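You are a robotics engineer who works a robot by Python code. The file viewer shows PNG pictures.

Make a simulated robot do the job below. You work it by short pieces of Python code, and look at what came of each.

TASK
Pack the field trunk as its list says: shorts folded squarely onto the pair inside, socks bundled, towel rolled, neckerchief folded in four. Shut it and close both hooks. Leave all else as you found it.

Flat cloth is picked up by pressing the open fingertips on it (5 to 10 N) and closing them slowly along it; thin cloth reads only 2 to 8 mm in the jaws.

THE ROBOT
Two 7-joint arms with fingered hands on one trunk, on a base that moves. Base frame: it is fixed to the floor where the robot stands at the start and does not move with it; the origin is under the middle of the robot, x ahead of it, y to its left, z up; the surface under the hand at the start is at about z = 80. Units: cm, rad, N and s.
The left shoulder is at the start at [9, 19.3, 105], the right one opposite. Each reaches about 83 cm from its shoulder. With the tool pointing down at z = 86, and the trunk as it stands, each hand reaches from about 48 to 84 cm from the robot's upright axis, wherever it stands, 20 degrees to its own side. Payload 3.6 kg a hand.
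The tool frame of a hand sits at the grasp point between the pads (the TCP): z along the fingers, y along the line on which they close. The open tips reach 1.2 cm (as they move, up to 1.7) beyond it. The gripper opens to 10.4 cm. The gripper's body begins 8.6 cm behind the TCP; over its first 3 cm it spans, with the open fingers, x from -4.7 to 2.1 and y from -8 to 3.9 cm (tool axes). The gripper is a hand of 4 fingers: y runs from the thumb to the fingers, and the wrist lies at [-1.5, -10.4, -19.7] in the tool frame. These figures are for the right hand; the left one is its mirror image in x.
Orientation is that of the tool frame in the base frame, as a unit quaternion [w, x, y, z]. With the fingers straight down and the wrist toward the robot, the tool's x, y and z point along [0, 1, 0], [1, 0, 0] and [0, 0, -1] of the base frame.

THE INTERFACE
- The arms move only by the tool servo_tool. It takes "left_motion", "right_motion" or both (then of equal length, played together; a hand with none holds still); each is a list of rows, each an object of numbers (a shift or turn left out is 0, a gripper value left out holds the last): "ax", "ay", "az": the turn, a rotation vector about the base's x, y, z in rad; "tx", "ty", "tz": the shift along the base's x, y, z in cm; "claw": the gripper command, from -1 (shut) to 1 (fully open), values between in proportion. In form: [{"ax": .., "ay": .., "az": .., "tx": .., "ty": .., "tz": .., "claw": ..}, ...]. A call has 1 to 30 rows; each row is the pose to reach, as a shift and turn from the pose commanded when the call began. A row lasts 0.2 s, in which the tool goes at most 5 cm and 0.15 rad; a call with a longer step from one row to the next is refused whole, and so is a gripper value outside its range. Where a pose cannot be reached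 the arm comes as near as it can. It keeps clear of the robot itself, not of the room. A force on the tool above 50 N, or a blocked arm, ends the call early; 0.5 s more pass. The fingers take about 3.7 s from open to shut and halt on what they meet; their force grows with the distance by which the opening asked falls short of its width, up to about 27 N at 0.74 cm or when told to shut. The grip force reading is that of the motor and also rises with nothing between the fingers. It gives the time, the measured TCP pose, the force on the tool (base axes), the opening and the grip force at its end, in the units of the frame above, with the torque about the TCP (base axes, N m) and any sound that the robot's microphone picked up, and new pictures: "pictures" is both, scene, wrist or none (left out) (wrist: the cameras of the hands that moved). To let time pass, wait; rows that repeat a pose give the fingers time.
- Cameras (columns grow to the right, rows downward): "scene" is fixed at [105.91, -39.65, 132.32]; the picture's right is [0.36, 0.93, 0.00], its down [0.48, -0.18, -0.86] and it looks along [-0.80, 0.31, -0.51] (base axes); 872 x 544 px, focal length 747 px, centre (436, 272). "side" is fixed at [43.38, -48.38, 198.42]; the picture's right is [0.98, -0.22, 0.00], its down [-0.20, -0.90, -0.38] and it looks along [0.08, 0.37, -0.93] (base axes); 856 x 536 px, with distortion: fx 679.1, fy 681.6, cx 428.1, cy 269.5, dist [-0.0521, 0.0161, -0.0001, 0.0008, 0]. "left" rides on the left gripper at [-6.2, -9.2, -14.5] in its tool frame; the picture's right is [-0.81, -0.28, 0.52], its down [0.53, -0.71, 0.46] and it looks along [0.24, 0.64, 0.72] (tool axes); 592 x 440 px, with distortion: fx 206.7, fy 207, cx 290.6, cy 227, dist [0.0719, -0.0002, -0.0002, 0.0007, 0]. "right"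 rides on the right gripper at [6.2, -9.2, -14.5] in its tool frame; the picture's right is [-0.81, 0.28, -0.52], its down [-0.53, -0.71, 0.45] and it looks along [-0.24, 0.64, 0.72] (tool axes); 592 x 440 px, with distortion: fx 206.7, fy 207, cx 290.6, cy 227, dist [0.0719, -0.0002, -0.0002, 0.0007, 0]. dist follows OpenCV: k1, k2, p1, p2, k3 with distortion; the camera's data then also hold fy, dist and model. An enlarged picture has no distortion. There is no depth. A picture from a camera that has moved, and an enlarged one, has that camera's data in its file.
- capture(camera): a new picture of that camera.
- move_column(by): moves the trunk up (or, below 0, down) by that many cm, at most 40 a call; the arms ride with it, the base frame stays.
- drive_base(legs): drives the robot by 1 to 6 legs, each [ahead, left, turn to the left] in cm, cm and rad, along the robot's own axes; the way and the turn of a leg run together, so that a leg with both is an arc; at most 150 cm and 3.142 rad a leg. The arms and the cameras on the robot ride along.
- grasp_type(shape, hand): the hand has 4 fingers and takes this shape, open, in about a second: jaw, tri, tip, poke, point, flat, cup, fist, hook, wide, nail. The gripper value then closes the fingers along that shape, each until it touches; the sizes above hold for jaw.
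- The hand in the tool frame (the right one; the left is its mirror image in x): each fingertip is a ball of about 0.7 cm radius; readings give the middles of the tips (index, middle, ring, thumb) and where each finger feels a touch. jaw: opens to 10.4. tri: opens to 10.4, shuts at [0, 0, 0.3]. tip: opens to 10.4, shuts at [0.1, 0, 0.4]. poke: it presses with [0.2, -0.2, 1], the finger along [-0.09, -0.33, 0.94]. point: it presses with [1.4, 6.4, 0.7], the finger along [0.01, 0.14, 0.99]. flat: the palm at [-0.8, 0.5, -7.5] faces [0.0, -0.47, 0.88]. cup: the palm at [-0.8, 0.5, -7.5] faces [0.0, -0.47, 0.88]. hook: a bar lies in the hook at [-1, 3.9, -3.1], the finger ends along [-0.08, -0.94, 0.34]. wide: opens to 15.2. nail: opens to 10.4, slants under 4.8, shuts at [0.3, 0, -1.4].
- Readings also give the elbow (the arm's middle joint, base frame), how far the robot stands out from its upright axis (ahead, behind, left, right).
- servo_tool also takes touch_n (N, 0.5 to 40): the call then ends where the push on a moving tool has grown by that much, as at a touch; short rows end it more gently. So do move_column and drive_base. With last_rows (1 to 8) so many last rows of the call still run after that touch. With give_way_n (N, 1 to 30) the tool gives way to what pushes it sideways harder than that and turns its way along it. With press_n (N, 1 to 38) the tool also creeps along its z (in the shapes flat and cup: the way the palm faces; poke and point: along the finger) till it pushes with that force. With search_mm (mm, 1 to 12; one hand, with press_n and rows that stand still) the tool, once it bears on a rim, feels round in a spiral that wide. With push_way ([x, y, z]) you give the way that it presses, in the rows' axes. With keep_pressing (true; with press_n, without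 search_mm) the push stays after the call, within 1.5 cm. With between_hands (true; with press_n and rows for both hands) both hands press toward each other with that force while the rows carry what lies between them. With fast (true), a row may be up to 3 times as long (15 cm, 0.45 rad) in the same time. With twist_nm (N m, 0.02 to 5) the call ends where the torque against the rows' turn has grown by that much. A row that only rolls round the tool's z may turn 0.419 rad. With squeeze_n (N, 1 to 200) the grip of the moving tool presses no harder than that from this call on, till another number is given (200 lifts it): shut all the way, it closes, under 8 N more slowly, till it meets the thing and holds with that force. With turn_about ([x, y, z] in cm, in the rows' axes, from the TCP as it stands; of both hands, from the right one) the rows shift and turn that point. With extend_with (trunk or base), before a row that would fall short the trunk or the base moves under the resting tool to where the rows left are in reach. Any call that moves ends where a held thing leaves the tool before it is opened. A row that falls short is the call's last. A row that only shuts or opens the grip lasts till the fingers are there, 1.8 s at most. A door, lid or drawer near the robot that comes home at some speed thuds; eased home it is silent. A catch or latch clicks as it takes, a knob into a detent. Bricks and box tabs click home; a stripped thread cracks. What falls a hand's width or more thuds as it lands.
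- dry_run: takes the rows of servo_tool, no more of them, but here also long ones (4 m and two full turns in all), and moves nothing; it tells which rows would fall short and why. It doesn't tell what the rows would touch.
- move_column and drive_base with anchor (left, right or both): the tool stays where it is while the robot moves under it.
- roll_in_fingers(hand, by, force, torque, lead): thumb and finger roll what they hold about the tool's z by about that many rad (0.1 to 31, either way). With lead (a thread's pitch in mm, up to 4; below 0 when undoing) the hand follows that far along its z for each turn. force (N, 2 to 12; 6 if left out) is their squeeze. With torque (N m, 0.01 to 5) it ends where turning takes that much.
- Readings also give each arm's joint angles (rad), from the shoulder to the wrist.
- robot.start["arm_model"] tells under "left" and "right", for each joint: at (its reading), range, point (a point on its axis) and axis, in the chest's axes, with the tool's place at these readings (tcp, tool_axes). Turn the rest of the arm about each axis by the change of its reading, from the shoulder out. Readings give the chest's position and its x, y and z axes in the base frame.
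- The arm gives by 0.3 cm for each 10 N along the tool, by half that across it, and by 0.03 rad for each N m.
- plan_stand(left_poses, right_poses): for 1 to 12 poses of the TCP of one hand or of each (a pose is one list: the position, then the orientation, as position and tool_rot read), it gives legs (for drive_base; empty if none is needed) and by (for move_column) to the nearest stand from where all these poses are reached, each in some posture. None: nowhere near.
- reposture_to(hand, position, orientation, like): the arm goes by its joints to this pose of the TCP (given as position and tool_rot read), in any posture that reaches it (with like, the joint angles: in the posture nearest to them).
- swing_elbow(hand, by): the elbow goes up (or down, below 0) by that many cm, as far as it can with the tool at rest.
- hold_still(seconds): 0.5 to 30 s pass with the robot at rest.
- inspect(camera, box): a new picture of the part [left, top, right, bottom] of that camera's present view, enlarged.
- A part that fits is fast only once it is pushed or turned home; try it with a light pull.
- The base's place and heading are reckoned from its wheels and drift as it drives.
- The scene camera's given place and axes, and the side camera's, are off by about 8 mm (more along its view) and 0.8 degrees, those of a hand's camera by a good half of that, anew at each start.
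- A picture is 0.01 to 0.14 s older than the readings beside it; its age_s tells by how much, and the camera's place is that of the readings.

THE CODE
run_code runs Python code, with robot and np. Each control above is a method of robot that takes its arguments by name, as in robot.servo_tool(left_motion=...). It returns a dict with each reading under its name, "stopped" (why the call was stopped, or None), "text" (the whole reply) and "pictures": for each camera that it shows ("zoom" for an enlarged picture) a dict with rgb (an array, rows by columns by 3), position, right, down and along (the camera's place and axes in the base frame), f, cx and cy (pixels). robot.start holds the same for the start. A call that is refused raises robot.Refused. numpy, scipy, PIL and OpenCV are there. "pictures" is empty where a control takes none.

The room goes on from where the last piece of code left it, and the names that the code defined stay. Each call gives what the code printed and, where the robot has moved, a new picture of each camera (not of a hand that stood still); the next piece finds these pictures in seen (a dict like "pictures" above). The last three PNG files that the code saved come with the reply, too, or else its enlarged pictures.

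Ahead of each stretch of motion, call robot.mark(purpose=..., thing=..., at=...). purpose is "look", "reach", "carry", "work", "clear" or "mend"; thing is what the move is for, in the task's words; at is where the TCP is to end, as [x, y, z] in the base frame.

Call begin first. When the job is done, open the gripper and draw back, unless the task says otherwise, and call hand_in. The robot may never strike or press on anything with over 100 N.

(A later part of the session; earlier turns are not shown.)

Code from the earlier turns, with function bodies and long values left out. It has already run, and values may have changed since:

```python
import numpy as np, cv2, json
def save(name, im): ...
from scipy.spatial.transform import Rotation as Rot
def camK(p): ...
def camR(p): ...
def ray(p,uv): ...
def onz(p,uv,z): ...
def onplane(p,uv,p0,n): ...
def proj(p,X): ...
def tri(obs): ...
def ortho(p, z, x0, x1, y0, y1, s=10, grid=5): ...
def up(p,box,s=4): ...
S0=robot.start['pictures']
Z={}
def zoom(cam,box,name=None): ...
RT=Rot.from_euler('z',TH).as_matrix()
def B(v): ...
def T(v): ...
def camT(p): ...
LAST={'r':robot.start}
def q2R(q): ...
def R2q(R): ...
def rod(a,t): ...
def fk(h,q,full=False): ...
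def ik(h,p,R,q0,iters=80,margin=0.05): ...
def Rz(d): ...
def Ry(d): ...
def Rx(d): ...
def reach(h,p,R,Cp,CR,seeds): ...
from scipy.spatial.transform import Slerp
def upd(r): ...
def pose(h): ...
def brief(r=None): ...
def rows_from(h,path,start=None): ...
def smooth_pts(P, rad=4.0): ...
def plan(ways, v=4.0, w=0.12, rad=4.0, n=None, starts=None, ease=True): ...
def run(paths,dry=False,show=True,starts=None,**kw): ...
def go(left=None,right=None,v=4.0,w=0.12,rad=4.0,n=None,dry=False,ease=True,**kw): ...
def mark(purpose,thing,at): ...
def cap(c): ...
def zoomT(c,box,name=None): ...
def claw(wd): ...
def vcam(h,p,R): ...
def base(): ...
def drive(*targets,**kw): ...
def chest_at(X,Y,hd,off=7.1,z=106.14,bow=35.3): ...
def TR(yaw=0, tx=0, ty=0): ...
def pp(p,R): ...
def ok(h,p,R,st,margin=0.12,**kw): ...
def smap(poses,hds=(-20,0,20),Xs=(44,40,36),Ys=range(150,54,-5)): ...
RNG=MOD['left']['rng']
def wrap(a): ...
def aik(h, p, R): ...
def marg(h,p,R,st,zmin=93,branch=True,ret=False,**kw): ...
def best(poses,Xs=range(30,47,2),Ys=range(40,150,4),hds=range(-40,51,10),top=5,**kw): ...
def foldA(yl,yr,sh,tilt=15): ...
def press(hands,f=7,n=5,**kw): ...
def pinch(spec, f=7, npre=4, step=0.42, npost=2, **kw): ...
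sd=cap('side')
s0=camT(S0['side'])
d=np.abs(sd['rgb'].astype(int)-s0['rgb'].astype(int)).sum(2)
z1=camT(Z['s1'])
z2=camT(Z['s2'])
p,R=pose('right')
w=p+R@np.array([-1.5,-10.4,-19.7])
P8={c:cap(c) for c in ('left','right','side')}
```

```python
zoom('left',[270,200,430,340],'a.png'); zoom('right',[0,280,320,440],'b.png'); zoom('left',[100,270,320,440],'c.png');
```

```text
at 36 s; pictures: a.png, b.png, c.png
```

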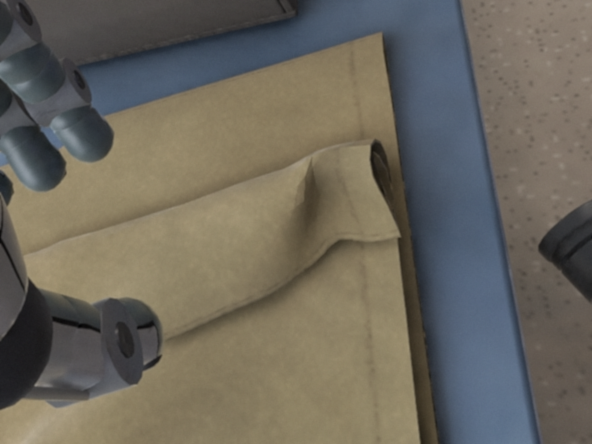

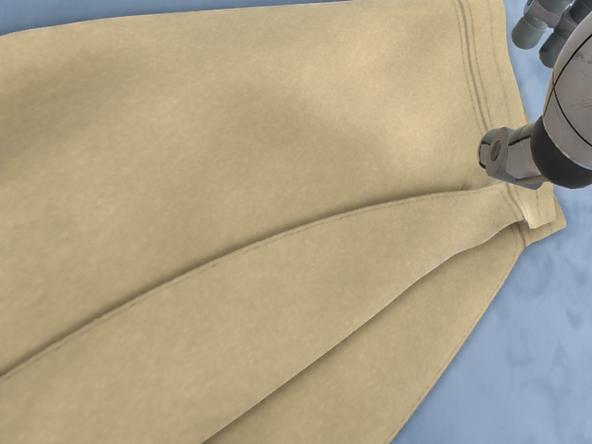

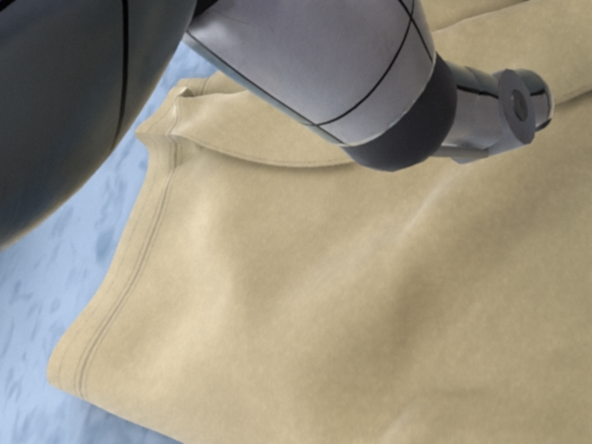

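```python
# rough room model in the table frame, for clearance checks
def boxd(p,lo,hi): return np.linalg.norm(np.maximum(0,np.maximum(np.array(lo)-p,p-np.array(hi))))
TRK=dict(x0=67.0,x1=103.0,y0=0.2,y1=70.0,z1=91.8,yd=35.1,lid=np.radians(101))
def room_d(p,lid=None):
    k=TRK; x0,x1,y0,y1,z1=k['x0'],k['x1'],k['y0'],k['y1'],k['z1']; a=k['lid'] if lid is None else lid
    D={'front':boxd(p,[x0,y0,80],[x0+.6,y1,z1]),'back':boxd(p,[x1-.6,y0,80],[x1,y1,z1]),'lwall':boxd(p,[x0,y1-.6,80],[x1,y1,z1]),'rwall':boxd(p,[x0,y0,80],[x1,y0+.6,z1]),'div':boxd(p,[x0,k['yd']-.3,80],[x1,k['yd']+.3,z1]),'table':boxd(p,[55,-120,70],[135,186,80])}
    u=np.array([-np.cos(a),0,np.sin(a)]); n=np.array([np.sin(a),0,np.cos(a)]); q=p-np.array([x1+.5,0,z1])
    D['lid']=boxd(np.array([q@u,p[1],q@n]),[0,y0,0],[36.5,y1,3.2])
    kk=min(D,key=D.get); return D[kk],kk
def arm_spheres(h,p,R,E,S):
    sx=1 if h=='right' else -1; W=p+R@np.array([-1.5*sx,-10.4,-19.7]); out=[]
    for t in (0.3,0.6): out.append(('upper',S+(E-S)*t,7))
    out+= [('elbow',E,7),('fore',E+(W-E)*0.4,5),('fore2',E+(W-E)*0.75,6.8),('wrist',W,5.5),('wrist2',p+R@np.array([-1.5*sx,-6.8,-14.8]),4.8),('palm',p+R@np.array([-1.3*sx,-1.5,-9.5]),3.6),('knuck',p+R@np.array([-1.3*sx,1.2,-7.5]),3.4),('thumbbase',p+R@np.array([0,-4.5,-7.5]),2.6),('cam',p+R@np.array([6.2*sx,-10,-15.5]),2.5)]
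    return out
def chest():
    r=LAST['r']; return T(r['chest position']), RT.T@np.array(r['chest axes']).T
def clear(paths,lid=None,Cc=None,q0=None):
    Cp,CR=Cc or chest()
    for h,path in paths.items():
        q=np.array((q0 or {}).get(h,LAST['r'][h+'_joint angles'])); worst=(99,); mm=9
        S=Cp+CR@np.array([2,19.26*(1 if h=='left' else -1),0])
        for i,(p,R,c) in enumerate(path):
            q,e=ik(h,CR.T@(p-Cp),CR.T@R,q,margin=0.02)
            if e>0.5: print(h,'ik miss row',i,round(e,1))
            E=Cp+CR@fk(h,q,True)[2][3]
            mm=min(mm,np.minimum(q-RNG[:,0],RNG[:,1]-q).min())
            for nm,c_,r_ in arm_spheres(h,p,R,E,S):
                d,k=room_d(c_,lid)
                if d-r_<worst[0]: worst=(round(d-r_,1),nm,k,i)
        print(h,'least clearance',worst,'joint margin',round(mm,2),'end q',q)
zw=81.9
pa=plan({'left':[([71,91.5,85],TR(-75),claw(3)),([71,91.5,zw],TR(-75))],'right':[([95.5,95,85],TR(10),claw(8)),([95.5,95,zw],TR(10))]},v=3,rad=2)
pb=plan({'left':[([71,76.5,zw],TR(-75))],'right':[([95.5,78.5,zw],TR(10))]},v=1.3,starts={h:p[-1][:2] for h,p in pa.items()})
full={h:pa[h]+pb[h] for h in pa}
clear(full); r=run(full,dry=True)
```

```text
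left least clearance (np.float64(2.3), 'knuck', 'lwall', 24) joint margin 0.37 end q [ 1.89  0.09 -1.43  1.97  1.39 -1.14 -0.08]
right least clearance (np.float64(2.8), 'wrist2', 'lwall', 24) joint margin 0.02 end q [-0.34  1.99  0.72  2.17  0.92 -1.15  1.61]
dry: every row is in reach
left fingertips at the last pose, as now bent (base frame): [[95.2, 37.8, 81.5], [96.9, 37.5, 81.5], [98.6, 37.1, 81.8], [96.7, 43.1, 81.6]]
right fingertips at the last pose, as now bent (base frame): [[122.2, 32.0, 81.5], [121.8, 30.3, 81.5], [121.5, 28.8, 81.9], [116.7, 32.8, 81.6]]
at 36 s; pictures: scene, side
```

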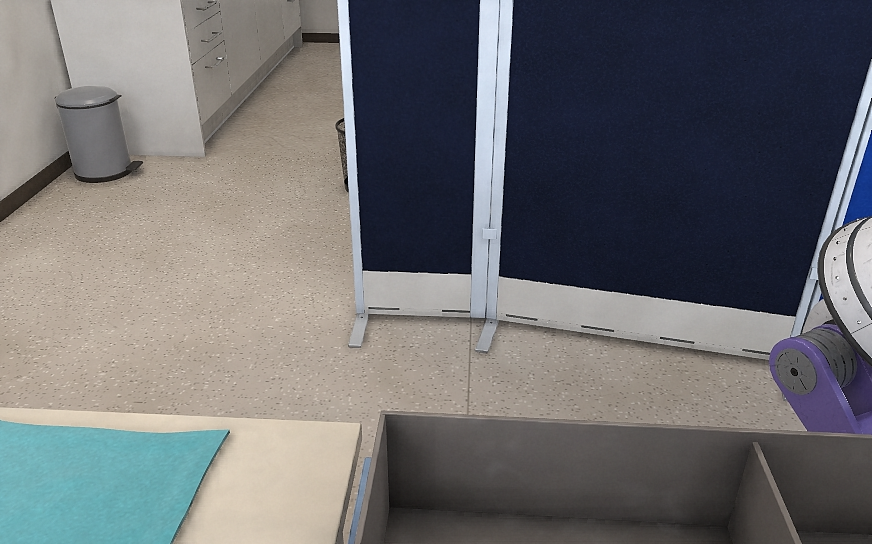

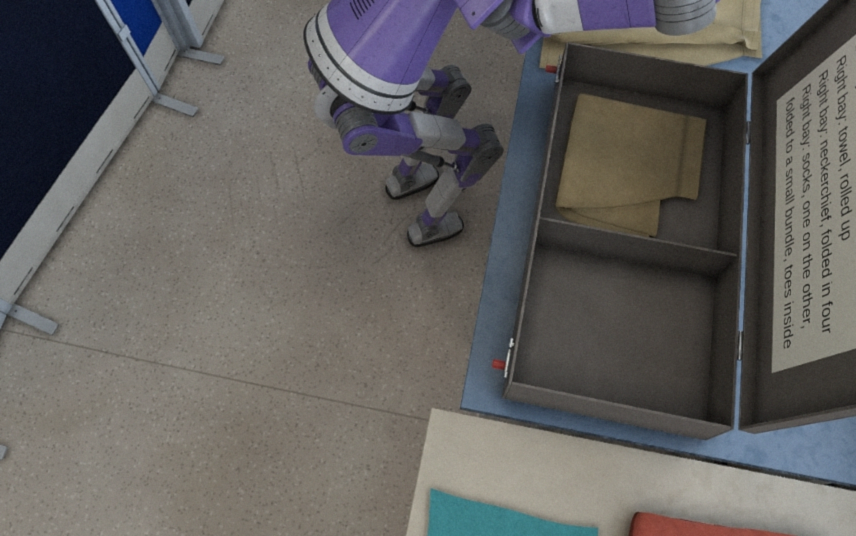

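```python
mark('mend','shorts',[71,76.5,zw])
run({h:pa[h]+pb[h][:7] for h in pa})
zoom('left',[200,190,420,380],'a.png'); zoom('right',[120,170,380,400],'b.png')
print([p[0] for p in pb['left']])
```

```text
L T [71.04 84.43 81.88] y [ 0.26 -0.97  0.  ] z [-0.01 -0.   -1.  ] F [-0.02 -0.45 -0.2 ] w 3.07 ff 0.1 q [ 1.88  0.31 -1.38  2.    1.52 -1.16 -0.29]
R T [95.49 87.32 81.94] y [ 0.98  0.18 -0.01] z [-0.01  0.   -1.  ] F [-0.08  0.18 -0.1 ] w 7.9 ff 0.0 q [-0.58  2.25  0.99  2.01  0.98 -1.22  1.7 ]
t 40.3 base T [36.47 74.71] hd 34.3 chest [ 42.22  78.97 106.31] bow 35.3 col [-27.8, 25.8]
   > left joints allow a turn about the tool's z of: [1.047, -1.92]
   > right joints allow a turn about the tool's z of: [1.222, -2.793]
[array([71.  , 91.05, 81.9 ]), array([71.  , 90.14, 81.9 ]), array([71. , 89. , 81.9]), array([71.  , 87.86, 81.9 ]), array([71.  , 86.73, 81.9 ]), array([71.  , 85.59, 81.9 ]), array([71.  , 84.45, 81.9 ]), array([71.  , 83.32, 81.9 ]), array([71.  , 82.18, 81.9 ]), array([71.  , 81.05, 81.9 ]), array([71.  , 79.91, 81.9 ]), array([71.  , 78.77, 81.9 ]), array([71.  , 77.64, 81.9 ]), array([71.  , 76.84, 81.9 ]), array([71. , 76.5, 81.9])]
at 40 s; pictures: scene, right, left, side, a.png, b.png
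```

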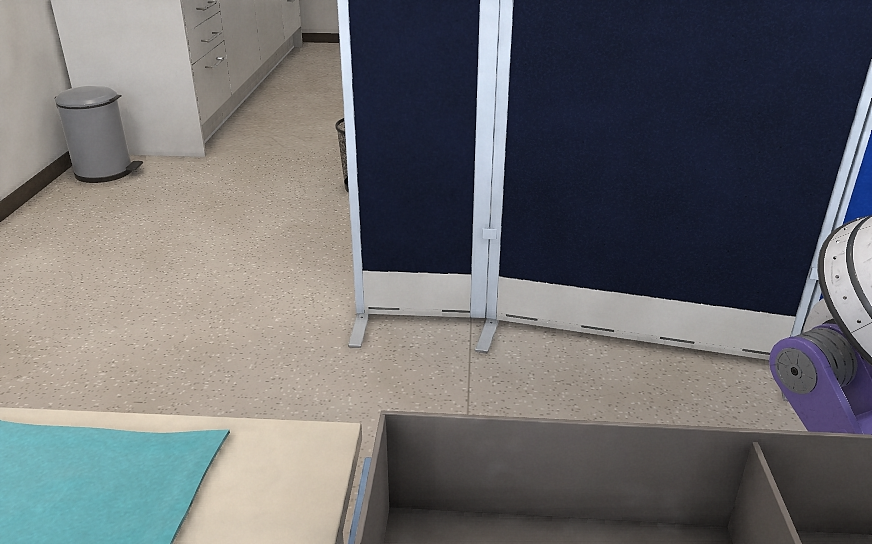

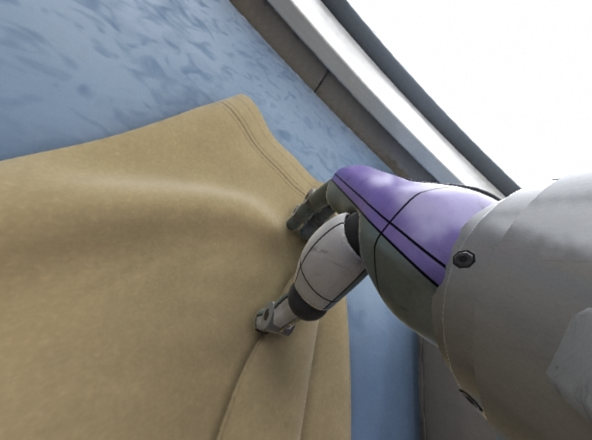

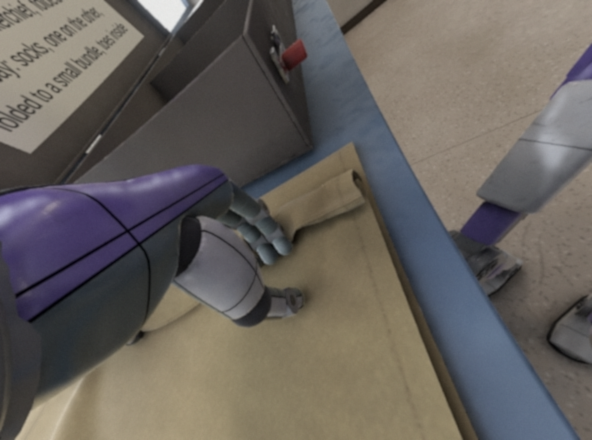

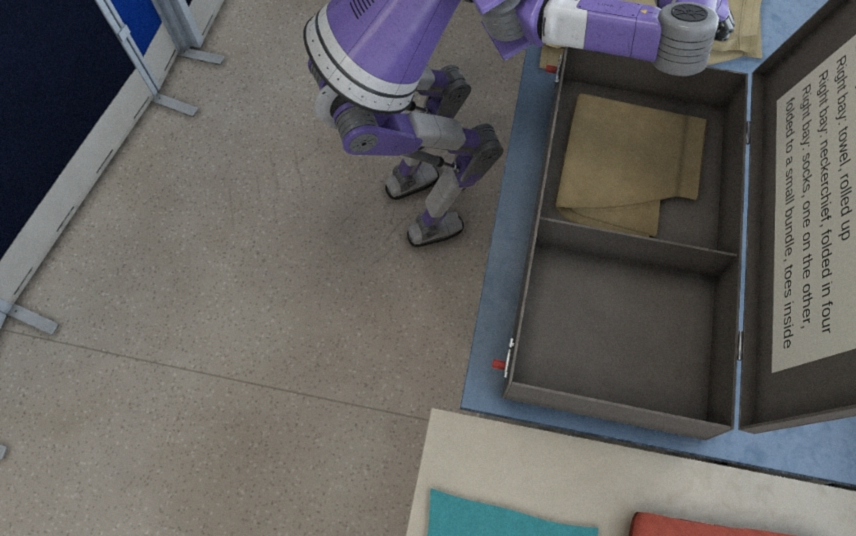

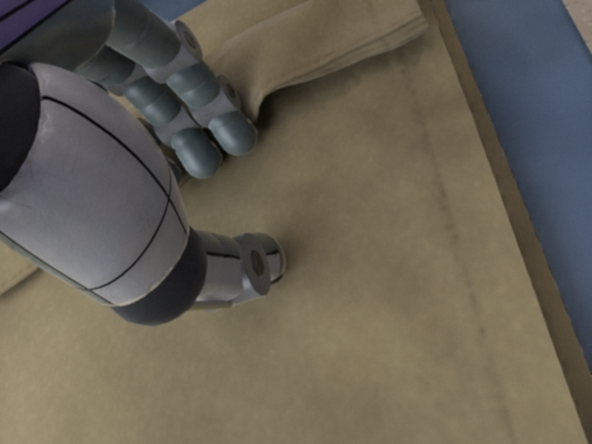

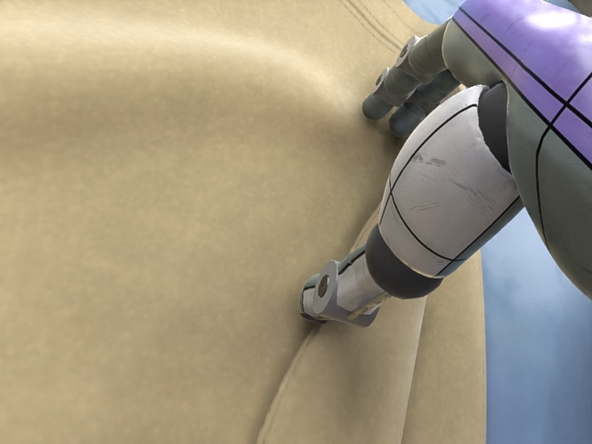

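```python
P9={c:cap(c) for c in ('left','right','side')}
save('a.png',ortho(P9['left'],81.0,55,100,60,110,s=14,grid=5))
save('b.png',ortho(P9['right'],81.0,70,120,70,115,s=14,grid=5))
zoom('side',[680,0,800,80],'c.png');
```

```text
at 40 s; pictures: a.png, b.png, c.png
```

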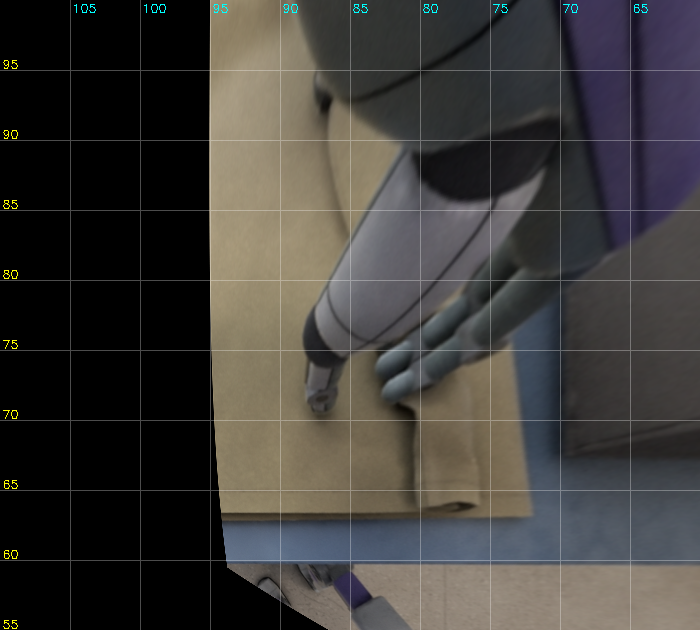

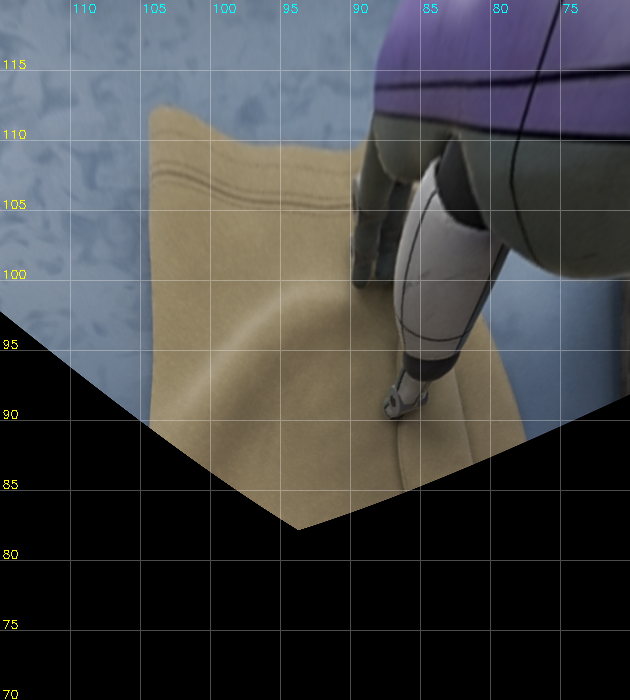

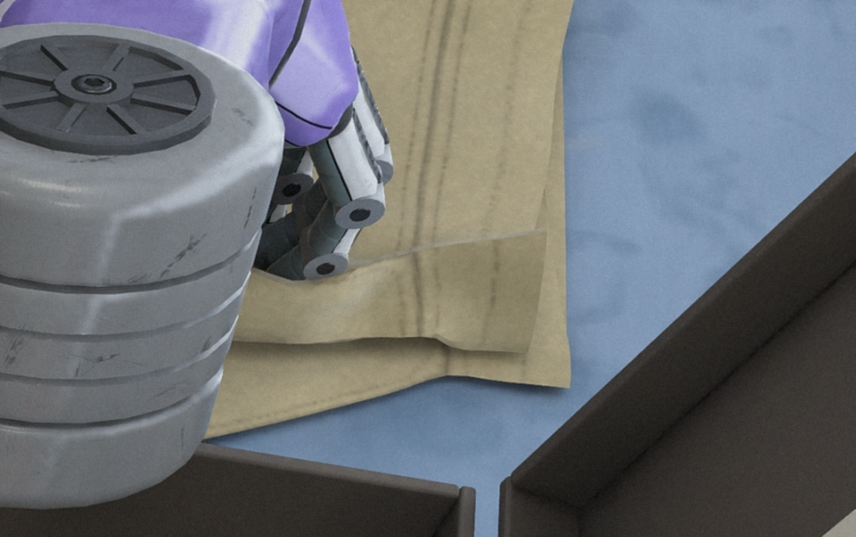

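```python
pL,RLn=pose('left'); pR,RRn=pose('right')
yaw=-75; yd=np.array([np.cos(np.radians(yaw)),np.sin(np.radians(yaw)),0])
def tiltx(R,deg): return R@Rx(deg)      # about the tool's own x
thumb0=pL+RLn@np.array([0,-(3.07/2+0.82),0.28]); print(thumb0)
def pin_pose(R0,tip,w,side,lift,zc):
    # side -1: thumb stays at tip; +1: fingers stay. The other tip is 'lift' higher.
    d=w+1.55; a=np.degrees(np.arcsin((lift+(0.14 if side<0 else -0.14))/d))
    R=R0@Rx(a*side); loc=np.array([0,side*(w/2+0.8),0.28 if side<0 else 0.42])
    return np.array([tip[0],tip[1],zc])-R@loc,R
for w in (3.07,10.4):
    p,R=pin_pose(TR(yaw),thumb0,w,-1,0.35,81.15); print(p,p+R@np.array([0,w/2+.75,.42]),p+R@np.array([0,-w/2-.8,.28]))
```

```text
[70.43 86.7  81.6 ]
[71.02 84.49 81.68] [71.62 82.25 81.5 ] [70.43 86.7  81.15]
[71.98 80.92 81.68] [73.52 75.16 81.5 ] [70.43 86.7  81.15]
at 40 s; pictures: none, as the robot has not moved
```

```python
mark('mend','shorts',[72,81,81.7])
pl=[];pr=[]
p,R=pin_pose(TR(yaw),thumb0,3.07,-1,0.35,81.15)
sl=Slerp([0,1],Rot.from_matrix([RLn,R]))
for t in (0.5,1,1):
    pl.append((pL+(p-pL)*t,sl([t]).as_matrix()[0],None)); pr.append((pR+np.array([0,0,-0.45])*t,RRn,None))
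for w in np.linspace(3.07,10.4,17)[1:]:
    p,R=pin_pose(TR(yaw),thumb0,w,-1,0.35,81.15); pl.append((p,R,claw(w))); pr.append(pr[-1])
run({'left':pl,'right':pr})
P10={c:cap(c) for c in ('left','right','side')}
save('a.png',ortho(P10['left'],81.0,55,100,60,110,s=14,grid=5))
zoom('left',[200,140,420,380],'b.png'); zoom('side',[520,0,800,90],'c.png');
```

```text
L T [71.93 80.98 81.67] y [ 0.25 -0.97  0.05] z [ 0.02 -0.04 -1.  ] F [-0.69  0.56  0.8 ] w 9.77 ff 0.0 q [ 1.87  0.23 -1.4   1.97  1.47 -1.1  -0.24]
R T [95.48 87.26 81.59] y [ 0.98  0.18 -0.  ] z [-0. -0. -1.] F [-0.94 -0.1   2.2 ] w 7.99 ff 0.0 q [-0.58  2.25  0.98  2.01  0.98 -1.22  1.7 ]
t 44.6 base T [36.47 74.71] hd 34.3 chest [ 42.23  78.99 106.07] bow 35.4 col [-27.8, 25.8]
   > left joints allow a turn about the tool's z of: [0.873, -1.571]
   > right joints allow a turn about the tool's z of: [1.222, -2.793]
at 45 s; pictures: scene, right, left, side, a.png, b.png, c.png
```

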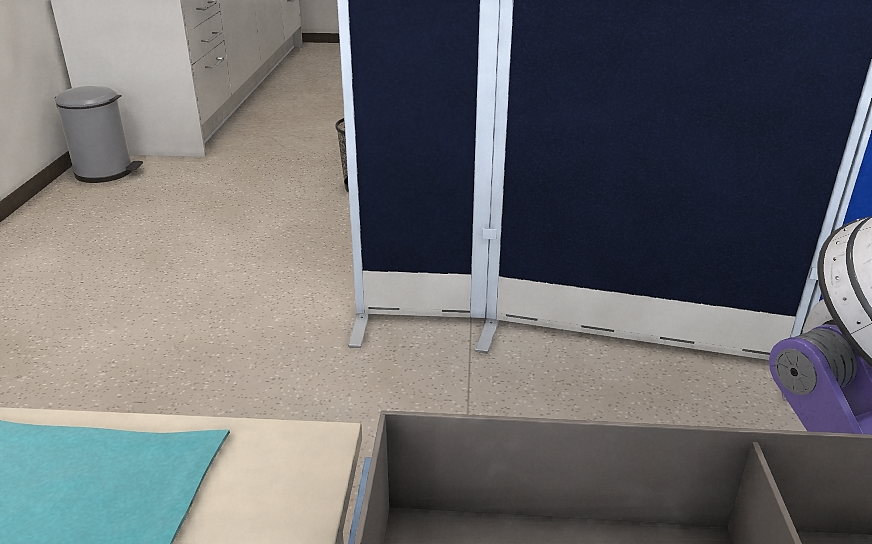

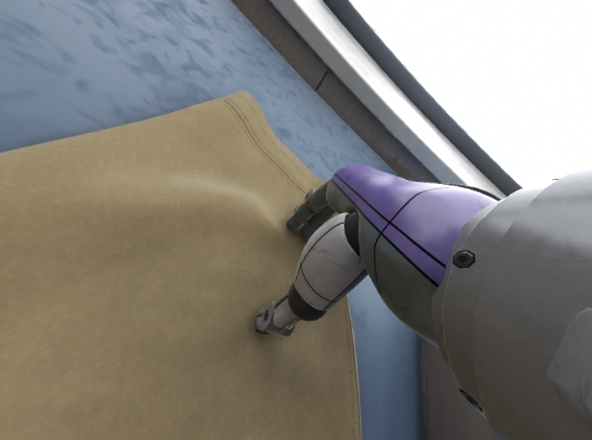

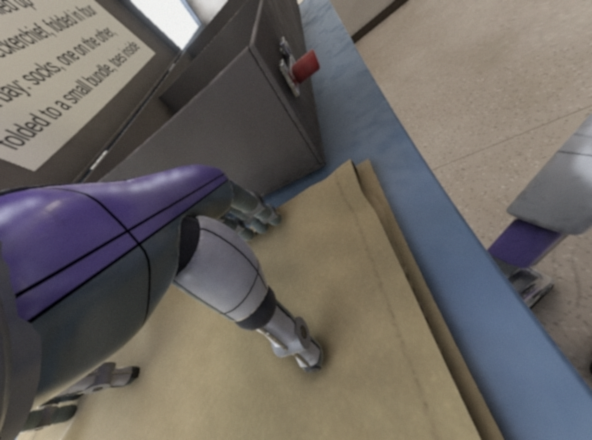

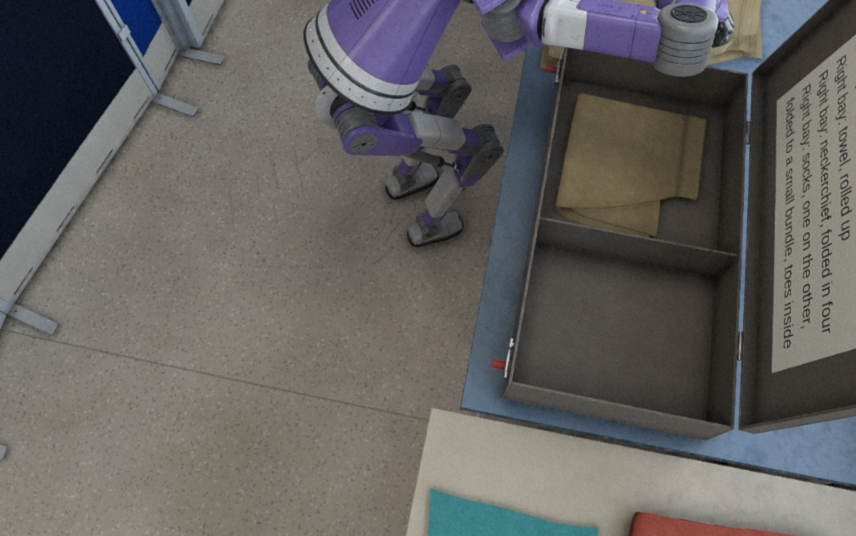

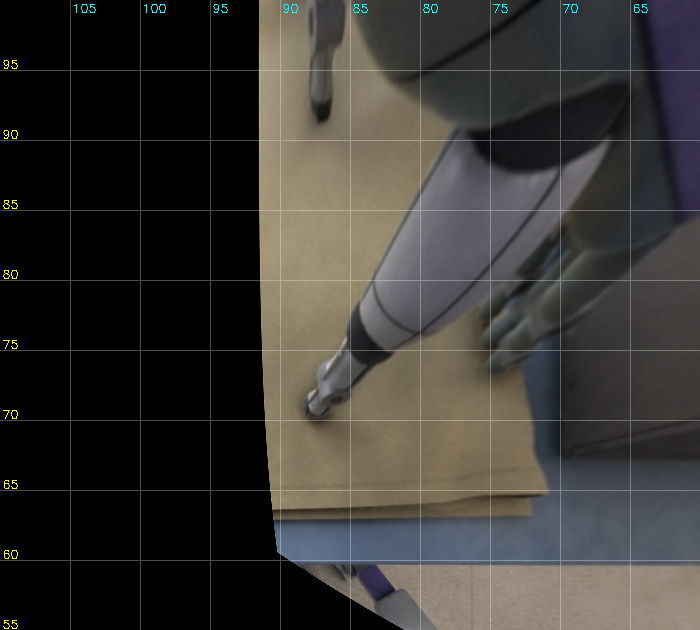

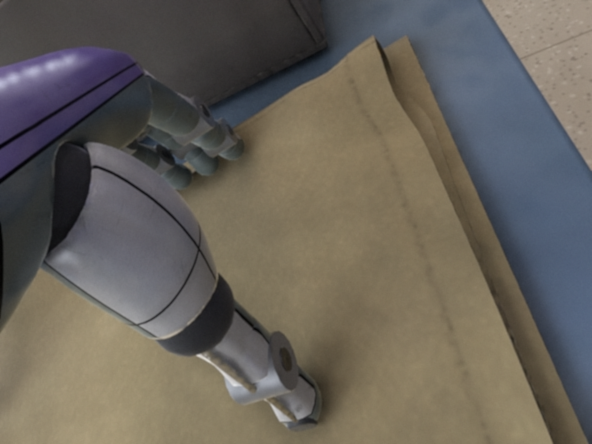

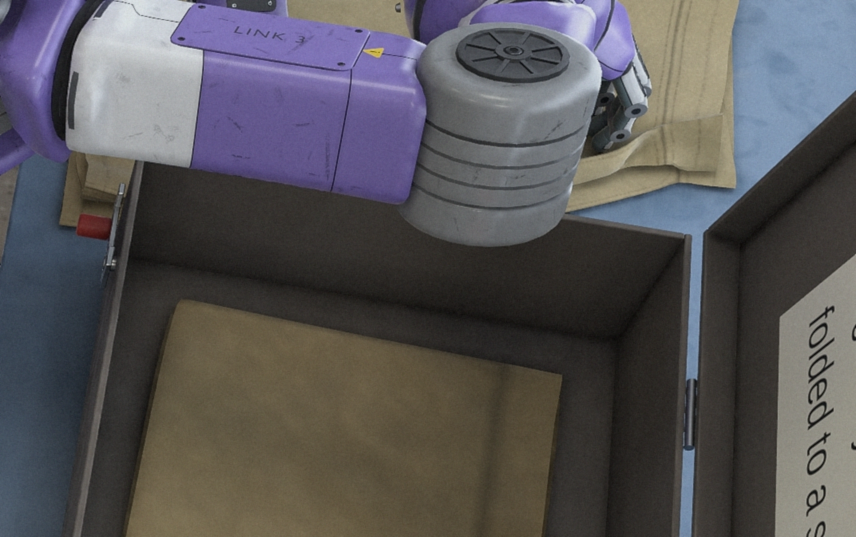

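```python
pL,RLn=pose('left'); pR,RRn=pose('right')
mark('mend','shorts',[102.3,84,81.9])
pa=plan({'left':[(pL+[0,0,-0.2],None)],'right':[(pR+[0,0,0.35],None)]},n=2)
pb=plan({'left':[(None,None),(None,None)],'right':[([101.3,87.3,81.9],None),([102.3,84,81.9],None)]},v=1.1,rad=2,starts={h:p[-1][:2] for h,p in pa.items()})
full={h:pa[h]+pb[h] for h in pa}; clear(full)
run(full)
zoom('side',[680,0,800,80],'c.png');zoom('right',[200,130,420,400],'b.png');
```

```text
left least clearance (np.float64(5.6), 'knuck', 'table', 1) joint margin 0.54 end q [ 1.87  0.23 -1.4   1.97  1.47 -1.1  -0.25]
right least clearance (np.float64(5.9), 'knuck', 'table', 0) joint margin 0.3 end q [-0.58  2.17  0.96  1.82  1.03 -1.08  1.46]
L T [71.93 80.99 81.52] y [ 0.25 -0.97  0.04] z [ 0.02 -0.04 -1.  ] F [-0.33  0.73  2.6 ] w 9.19 ff 0.1 q [ 1.87  0.23 -1.4   1.97  1.47 -1.1  -0.24]
R T [102.32  84.01  81.87] y [ 0.98  0.18 -0.01] z [-0.01 -0.   -1.  ] F [-0.74  0.43  0.1 ] w 7.8 ff 0.1 q [-0.57  2.18  0.95  1.81  1.04 -1.07  1.46]
t 48.2 base T [36.47 74.71] hd 34.3 chest [ 42.25  79.   106.06] bow 35.4 col [-27.8, 25.8]
   > left joints allow a turn about the tool's z of: [2.269, -1.571]
   > right joints allow a turn about the tool's z of: [1.396, -2.269]
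at 50 s; pictures: scene, right, left, side, c.png, b.png
```

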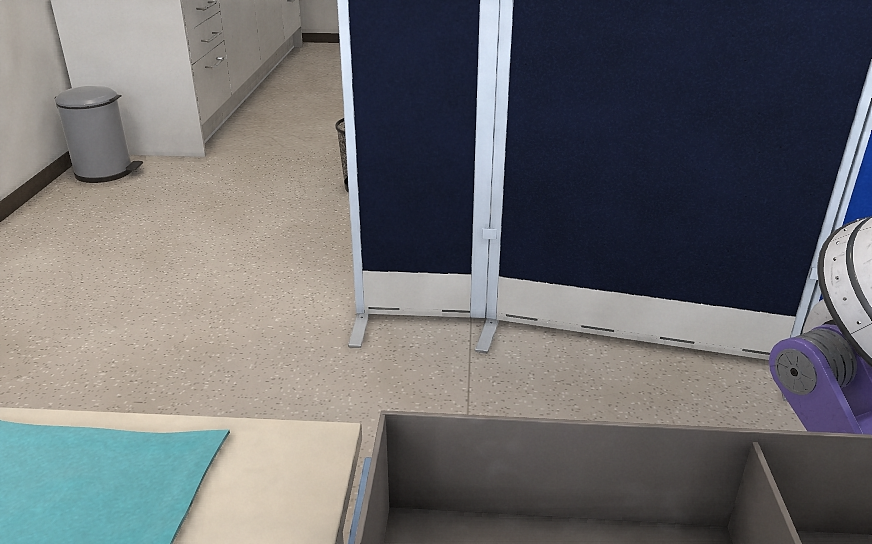

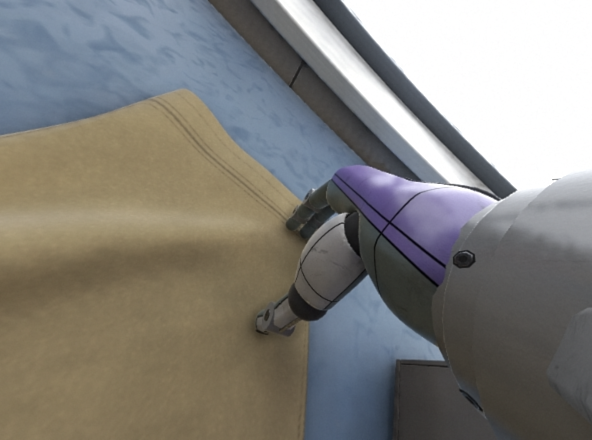

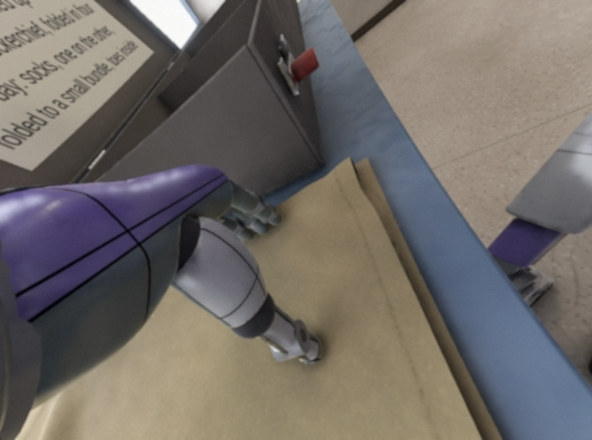

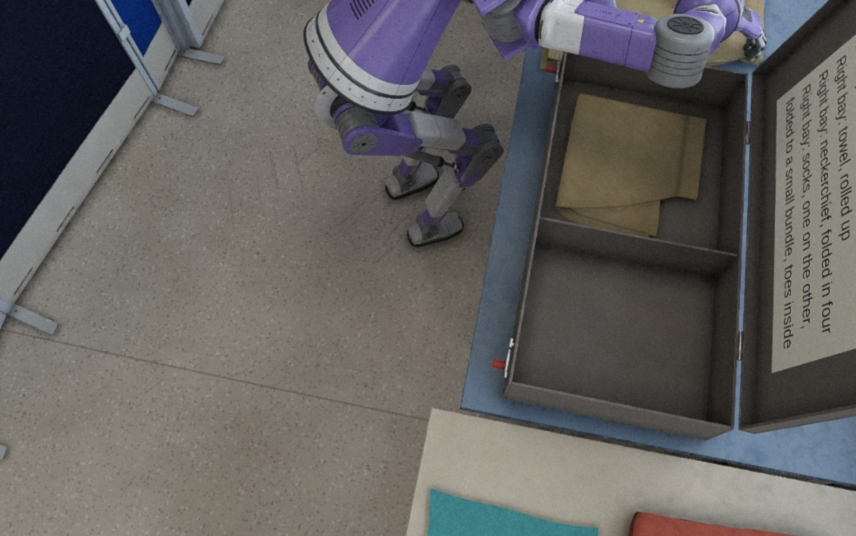

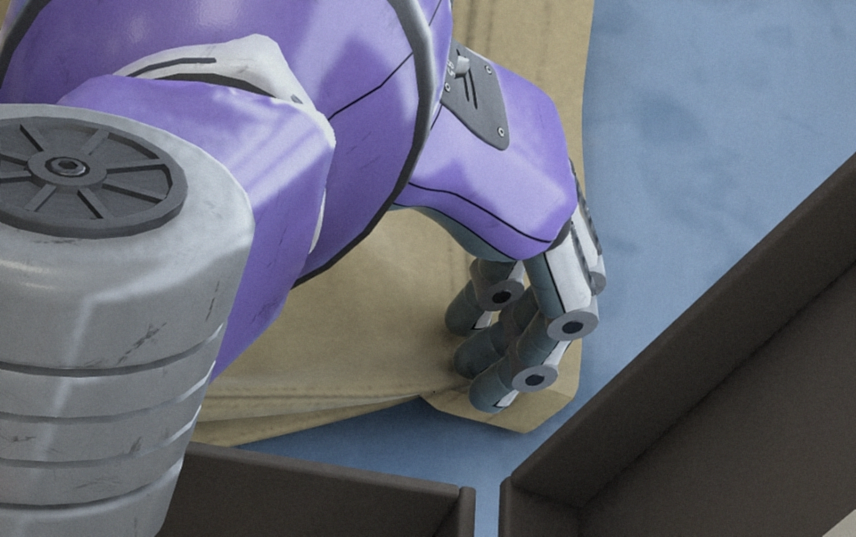

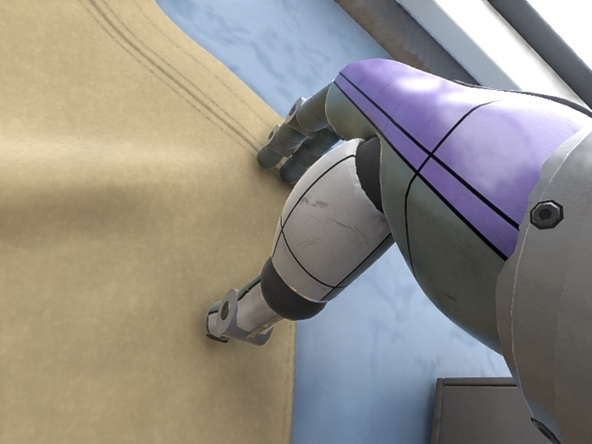

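```python
st=(36.47,74.71,34.3)
for yl,yr in ((-10,10),(0,0),(-5,15)):
    print(yl,yr,marg('left',[83,98.5,81.6],TR(yl),st),marg('right',[83,79.3,81.6],TR(yr),st),marg('left',[83,98.5,112],TR(yl),st),marg('right',[83,79.3,112],TR(yr),st))
pL,RLn=pose('left'); pR,RRn=pose('right')
pa=plan({'left':[(pL+[0,1,7],None,None),([80,99,97],TR(-10),claw(7.5))],'right':[(pR+[0,0,7],None,None),([83,79.5,97],TR(10),claw(7.5))]},v=3.5)
pb=plan({'left':[([83,98.5,81.6],TR(-10))],'right':[([83,79.3,81.6],TR(10))]},starts={h:p[-1][:2] for h,p in pa.items()})
full={h:pa[h]+pb[h] for h in pa}; clear(full); r=run(full,dry=True)
```

```text
-10 10 0.6626076683718123 -0.0625109557312955 0.4533815331935933 0.3485855996959457
0 0 0.6335310008317445 -0.03727927005656273 0.40529621588725284 0.2717695788835104
-5 15 0.6459375850730251 -0.0692188996244294 0.42035972749687645 0.3851057642226494
left least clearance (np.float64(5.7), 'knuck', 'table', 19) joint margin 0.5 end q [ 1.98  0.42 -1.44  1.85  1.   -1.15  0.7 ]
right ik miss row 15 1.1
right ik miss row 16 1.8
right ik miss row 17 2.2
right ik miss row 18 2.1
right ik miss row 19 2.0
right least clearance (np.float64(3.3), 'wrist2', 'lwall', 19) joint margin 0.02 end q [-0.62  2.02  1.05  2.49  0.88 -1.5   1.87]
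dry: right hand would fall short: row 16, 17, 18, 19, 20 (row 16: joint 4 at its end (1 is at the shoulder); short by 2.0 cm and 0.0 rad; the last pose is in reach with the trunk moved by 20.0 cm; with extend_with the robot looks for a place from which the rows are in reach)
left fingertips at the last pose, as now bent (base frame): [[120.8, 51.6, 81.3], [121.8, 53.0, 81.2], [122.8, 54.3, 81.4], [111.6, 58.4, 81.4]]
right fingertips at the last pose, as now bent (base frame): [[113.1, 37.4, 81.1], [112.7, 35.7, 81.2], [112.3, 34.0, 81.6], [103.7, 39.2, 81.2]]
at 52 s; pictures: scene, side
```

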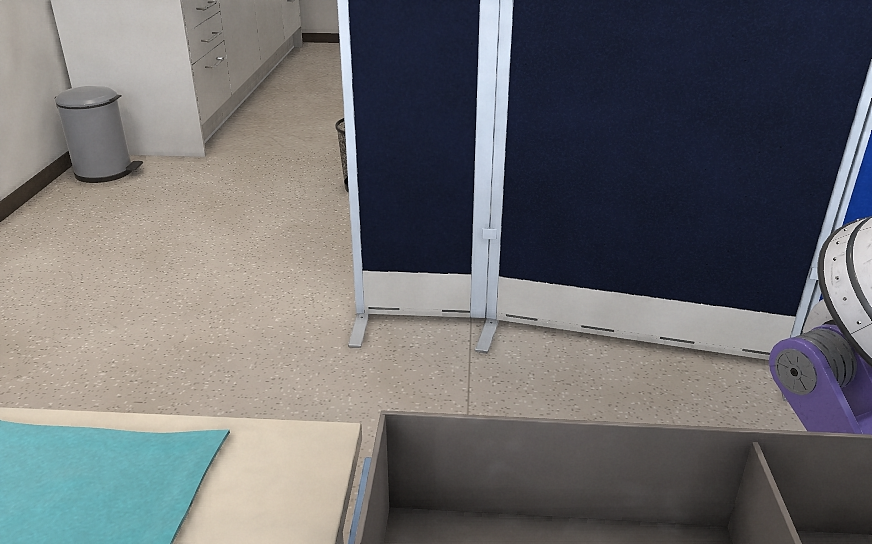

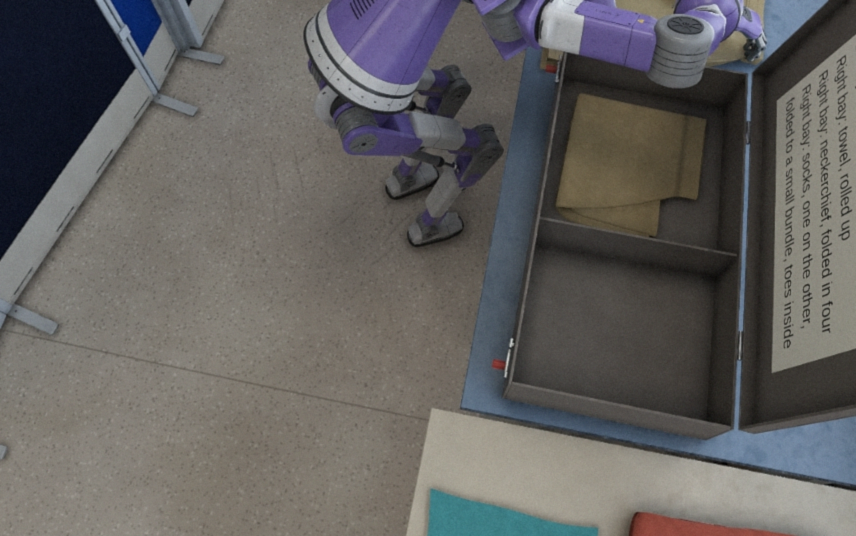

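```python
def two(x,yl,z,g=19.2,a=10): return [('left',[x,yl,z],TR(-a)),('right',[x,yl-g,z],TR(a))]
pick=two(83,98.5,81.6)+two(83,98.5,121)
place=two(98,61,121)+two(98,61,110)+two(76,61,84)
kw=dict(Xs=range(16,44,2),Ys=range(40,100,3),hds=range(-20,21,10))
print('pick',best(pick,**kw)); print('place',best(place,**kw)); print('both',best(pick+place,**kw))
for X in (24,26,28,30):
    print(X,[round(min(marg(h,p,R,(X,89,0)) for h,p,R in pick),2),[round(marg(h,p,R,(X,51.4,0)),2) for h,p,R in place]])
```

```text
pick [(0.27, 20, 88, 0), (0.26, 20, 91, 0), (0.25, 22, 94, 0), (0.25, 22, 91, 0), (0.25, 22, 88, 0)]
place [(0.13, 42, 76, -20), (0.05, 42, 73, -20), (0.03, 36, 64, -10)]
both []
24 [np.float64(0.23), [-1, -1, -1, -1, np.float64(0.37), np.float64(0.37)]]
26 [np.float64(0.22), [-1, -1, np.float64(0.25), np.float64(0.25), np.float64(0.29), np.float64(0.29)]]
28 [np.float64(0.21), [-1, -1, np.float64(0.48), np.float64(0.48), np.float64(0.22), np.float64(0.22)]]
30 [np.float64(0.18), [-1, -1, np.float64(0.47), np.float64(0.47), np.float64(0.14), np.float64(0.14)]]
at 52 s; pictures: none, as the robot has not moved
```

```python
def two(x,yl,z,ty=0,g=19.2,a=10): return [('left',[x,yl,z],TR(-a,0,ty)),('right',[x,yl-g,z],TR(a,0,ty))]
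pick=two(83,98.5,81.6)+two(83,98.5,120,-25)
place=two(95,61,120,-25)+two(97,61,108,-15)+two(76,61,84)
print('pick',best(pick,**kw)); print('place',best(place,**kw)); print('both',best(pick+place,**kw))
for X in (24,26,28,30):
    print(X,[round(float(marg(h,p,R,(X,89,0))),2) for h,p,R in pick],[round(float(marg(h,p,R,(X,51.4,0))),2) for h,p,R in place])
```

```text
pick [(0.5, 16, 91, 0), (0.5, 16, 88, 0), (0.5, 16, 85, 0), (0.49, 16, 97, 0), (0.48, 18, 91, 0)]
place [(0.47, 20, 52, 0), (0.46, 24, 70, -10), (0.46, 24, 67, -10), (0.44, 26, 70, -10), (0.44, 22, 52, 0)]
both [(0.27, 26, 76, -10), (0.23, 30, 79, -10), (0.23, 26, 73, -10), (0.22, 24, 67, 0), (0.21, 32, 79, -10)]
24 [0.67, 0.67, 0.4, 0.4] [0.55, 0.55, 0.65, 0.65, 0.37, 0.37]
26 [0.58, 0.58, 0.37, 0.36] [0.52, 0.52, 0.63, 0.63, 0.29, 0.29]
28 [0.5, 0.5, 0.36, 0.35] [0.5, 0.5, 0.62, 0.62, 0.22, 0.22]
30 [0.42, 0.41, 0.32, 0.33] [0.48, 0.48, 0.58, 0.58, 0.14, 0.14]
at 52 s; pictures: none, as the robot has not moved
```

```python
def rel(a,l,z,yaw=0,tx=0,ty=0):
    b,hd=base(); d=np.degrees(hd); return np.array([b[0],b[1],0])+Rz(d)@np.array([a,l,z]), Rz(d)@TR(yaw,tx,ty)
pL,RLn=pose('left'); pR,RRn=pose('right')
a,Ra=rel(56,10,98,-10); b,Rb=rel(56,-10,98,10)
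pa=plan({'left':[(pL+[0,1.5,7],None,None),(a,Ra,claw(7.5))],'right':[(pR+[0,0,7],None,None),(b,Rb,claw(7.5))]},v=3.5)
clear(pa); r=run(pa,dry=True)
if 'every row is in reach' in r['text']:
    mark('clear','shorts',a); run(pa)
    mark('reach','shorts',[80,99,98]); drive((24,89,0))
    P11={c:cap(c) for c in ('left','right','side')}
    save('a.png',ortho(P11['left'],81.0,55,120,55,115,s=10,grid=5))
    save('b.png',ortho(P11['right'],81.0,55,120,55,115,s=10,grid=5))
    zoom('side',[520,0,800,90],'c.png');
```

```text
left least clearance (np.float64(7.0), 'knuck', 'table', 0) joint margin 0.4 end q [ 2.26  0.71 -1.24  1.9   1.2  -1.55  0.96]
right least clearance (np.float64(7.1), 'fore2', 'lwall', 0) joint margin 0.14 end q [-0.33  2.42  1.21  1.9   1.47 -1.12  1.05]
dry: every row is in reach
left fingertips at the last pose, as now bent (base frame): [[123.4, 71.8, 97.7], [123.4, 73.5, 97.6], [123.5, 75.2, 97.8], [111.9, 72.3, 97.8]]
right fingertips at the last pose, as now bent (base frame): [[125.2, 54.9, 97.5], [125.8, 53.3, 97.6], [126.5, 51.7, 98.0], [116.5, 51.1, 97.6]]
L T [ 77.12 114.41  97.99] y [ 0.91  0.42 -0.  ] z [ 0.   -0.01 -1.  ] F [ 0.04 -0.09 -0.3 ] w 7.66 ff 0.0 q [ 2.25  0.71 -1.23  1.9   1.2  -1.56  0.97]
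R T [88.38 97.97 97.91] y [0.72 0.7  0.  ] z [ 0.01 -0.   -1.  ] F [ 0.04 -0.09 -0.5 ] w 7.46 ff 0.1 q [-0.35  2.43  1.21  1.9   1.46 -1.13  1.06]
t 58.7 base T [36.47 74.71] hd 34.3 chest [ 42.24  78.97 106.21] bow 35.3 col [-27.8, 25.8]
   > left joints allow a turn about the tool's z of: [2.269, -2.443]
   > right joints allow a turn about the tool's z of: [0.524, -1.571]
legs [[-7.819, 17.591, -0.598]]
L T [79.79 98.87 97.95] y [ 0.99 -0.17 -0.  ] z [-0.   -0.01 -1.  ] F [ 0.   0.  -0.5] w 7.66 ff 0.2 q [ 2.25  0.71 -1.23  1.9   1.2  -1.55  0.97]
R T [79.83 78.93 97.87] y [0.99 0.17 0.  ] z [ 0. -0. -1.] F [ 0.61 -0.38 -0.5 ] w 7.46 ff 0.2 q [-0.35  2.42  1.21  1.9   1.46 -1.13  1.06]
t 61.0 base T [23.39 89.43] hd 0.1 chest [ 31.    89.24 106.2 ] bow 35.3 col [-27.9, 25.7]
at 61 s; pictures: scene, right, left, side, a.png, b.png, c.png
```

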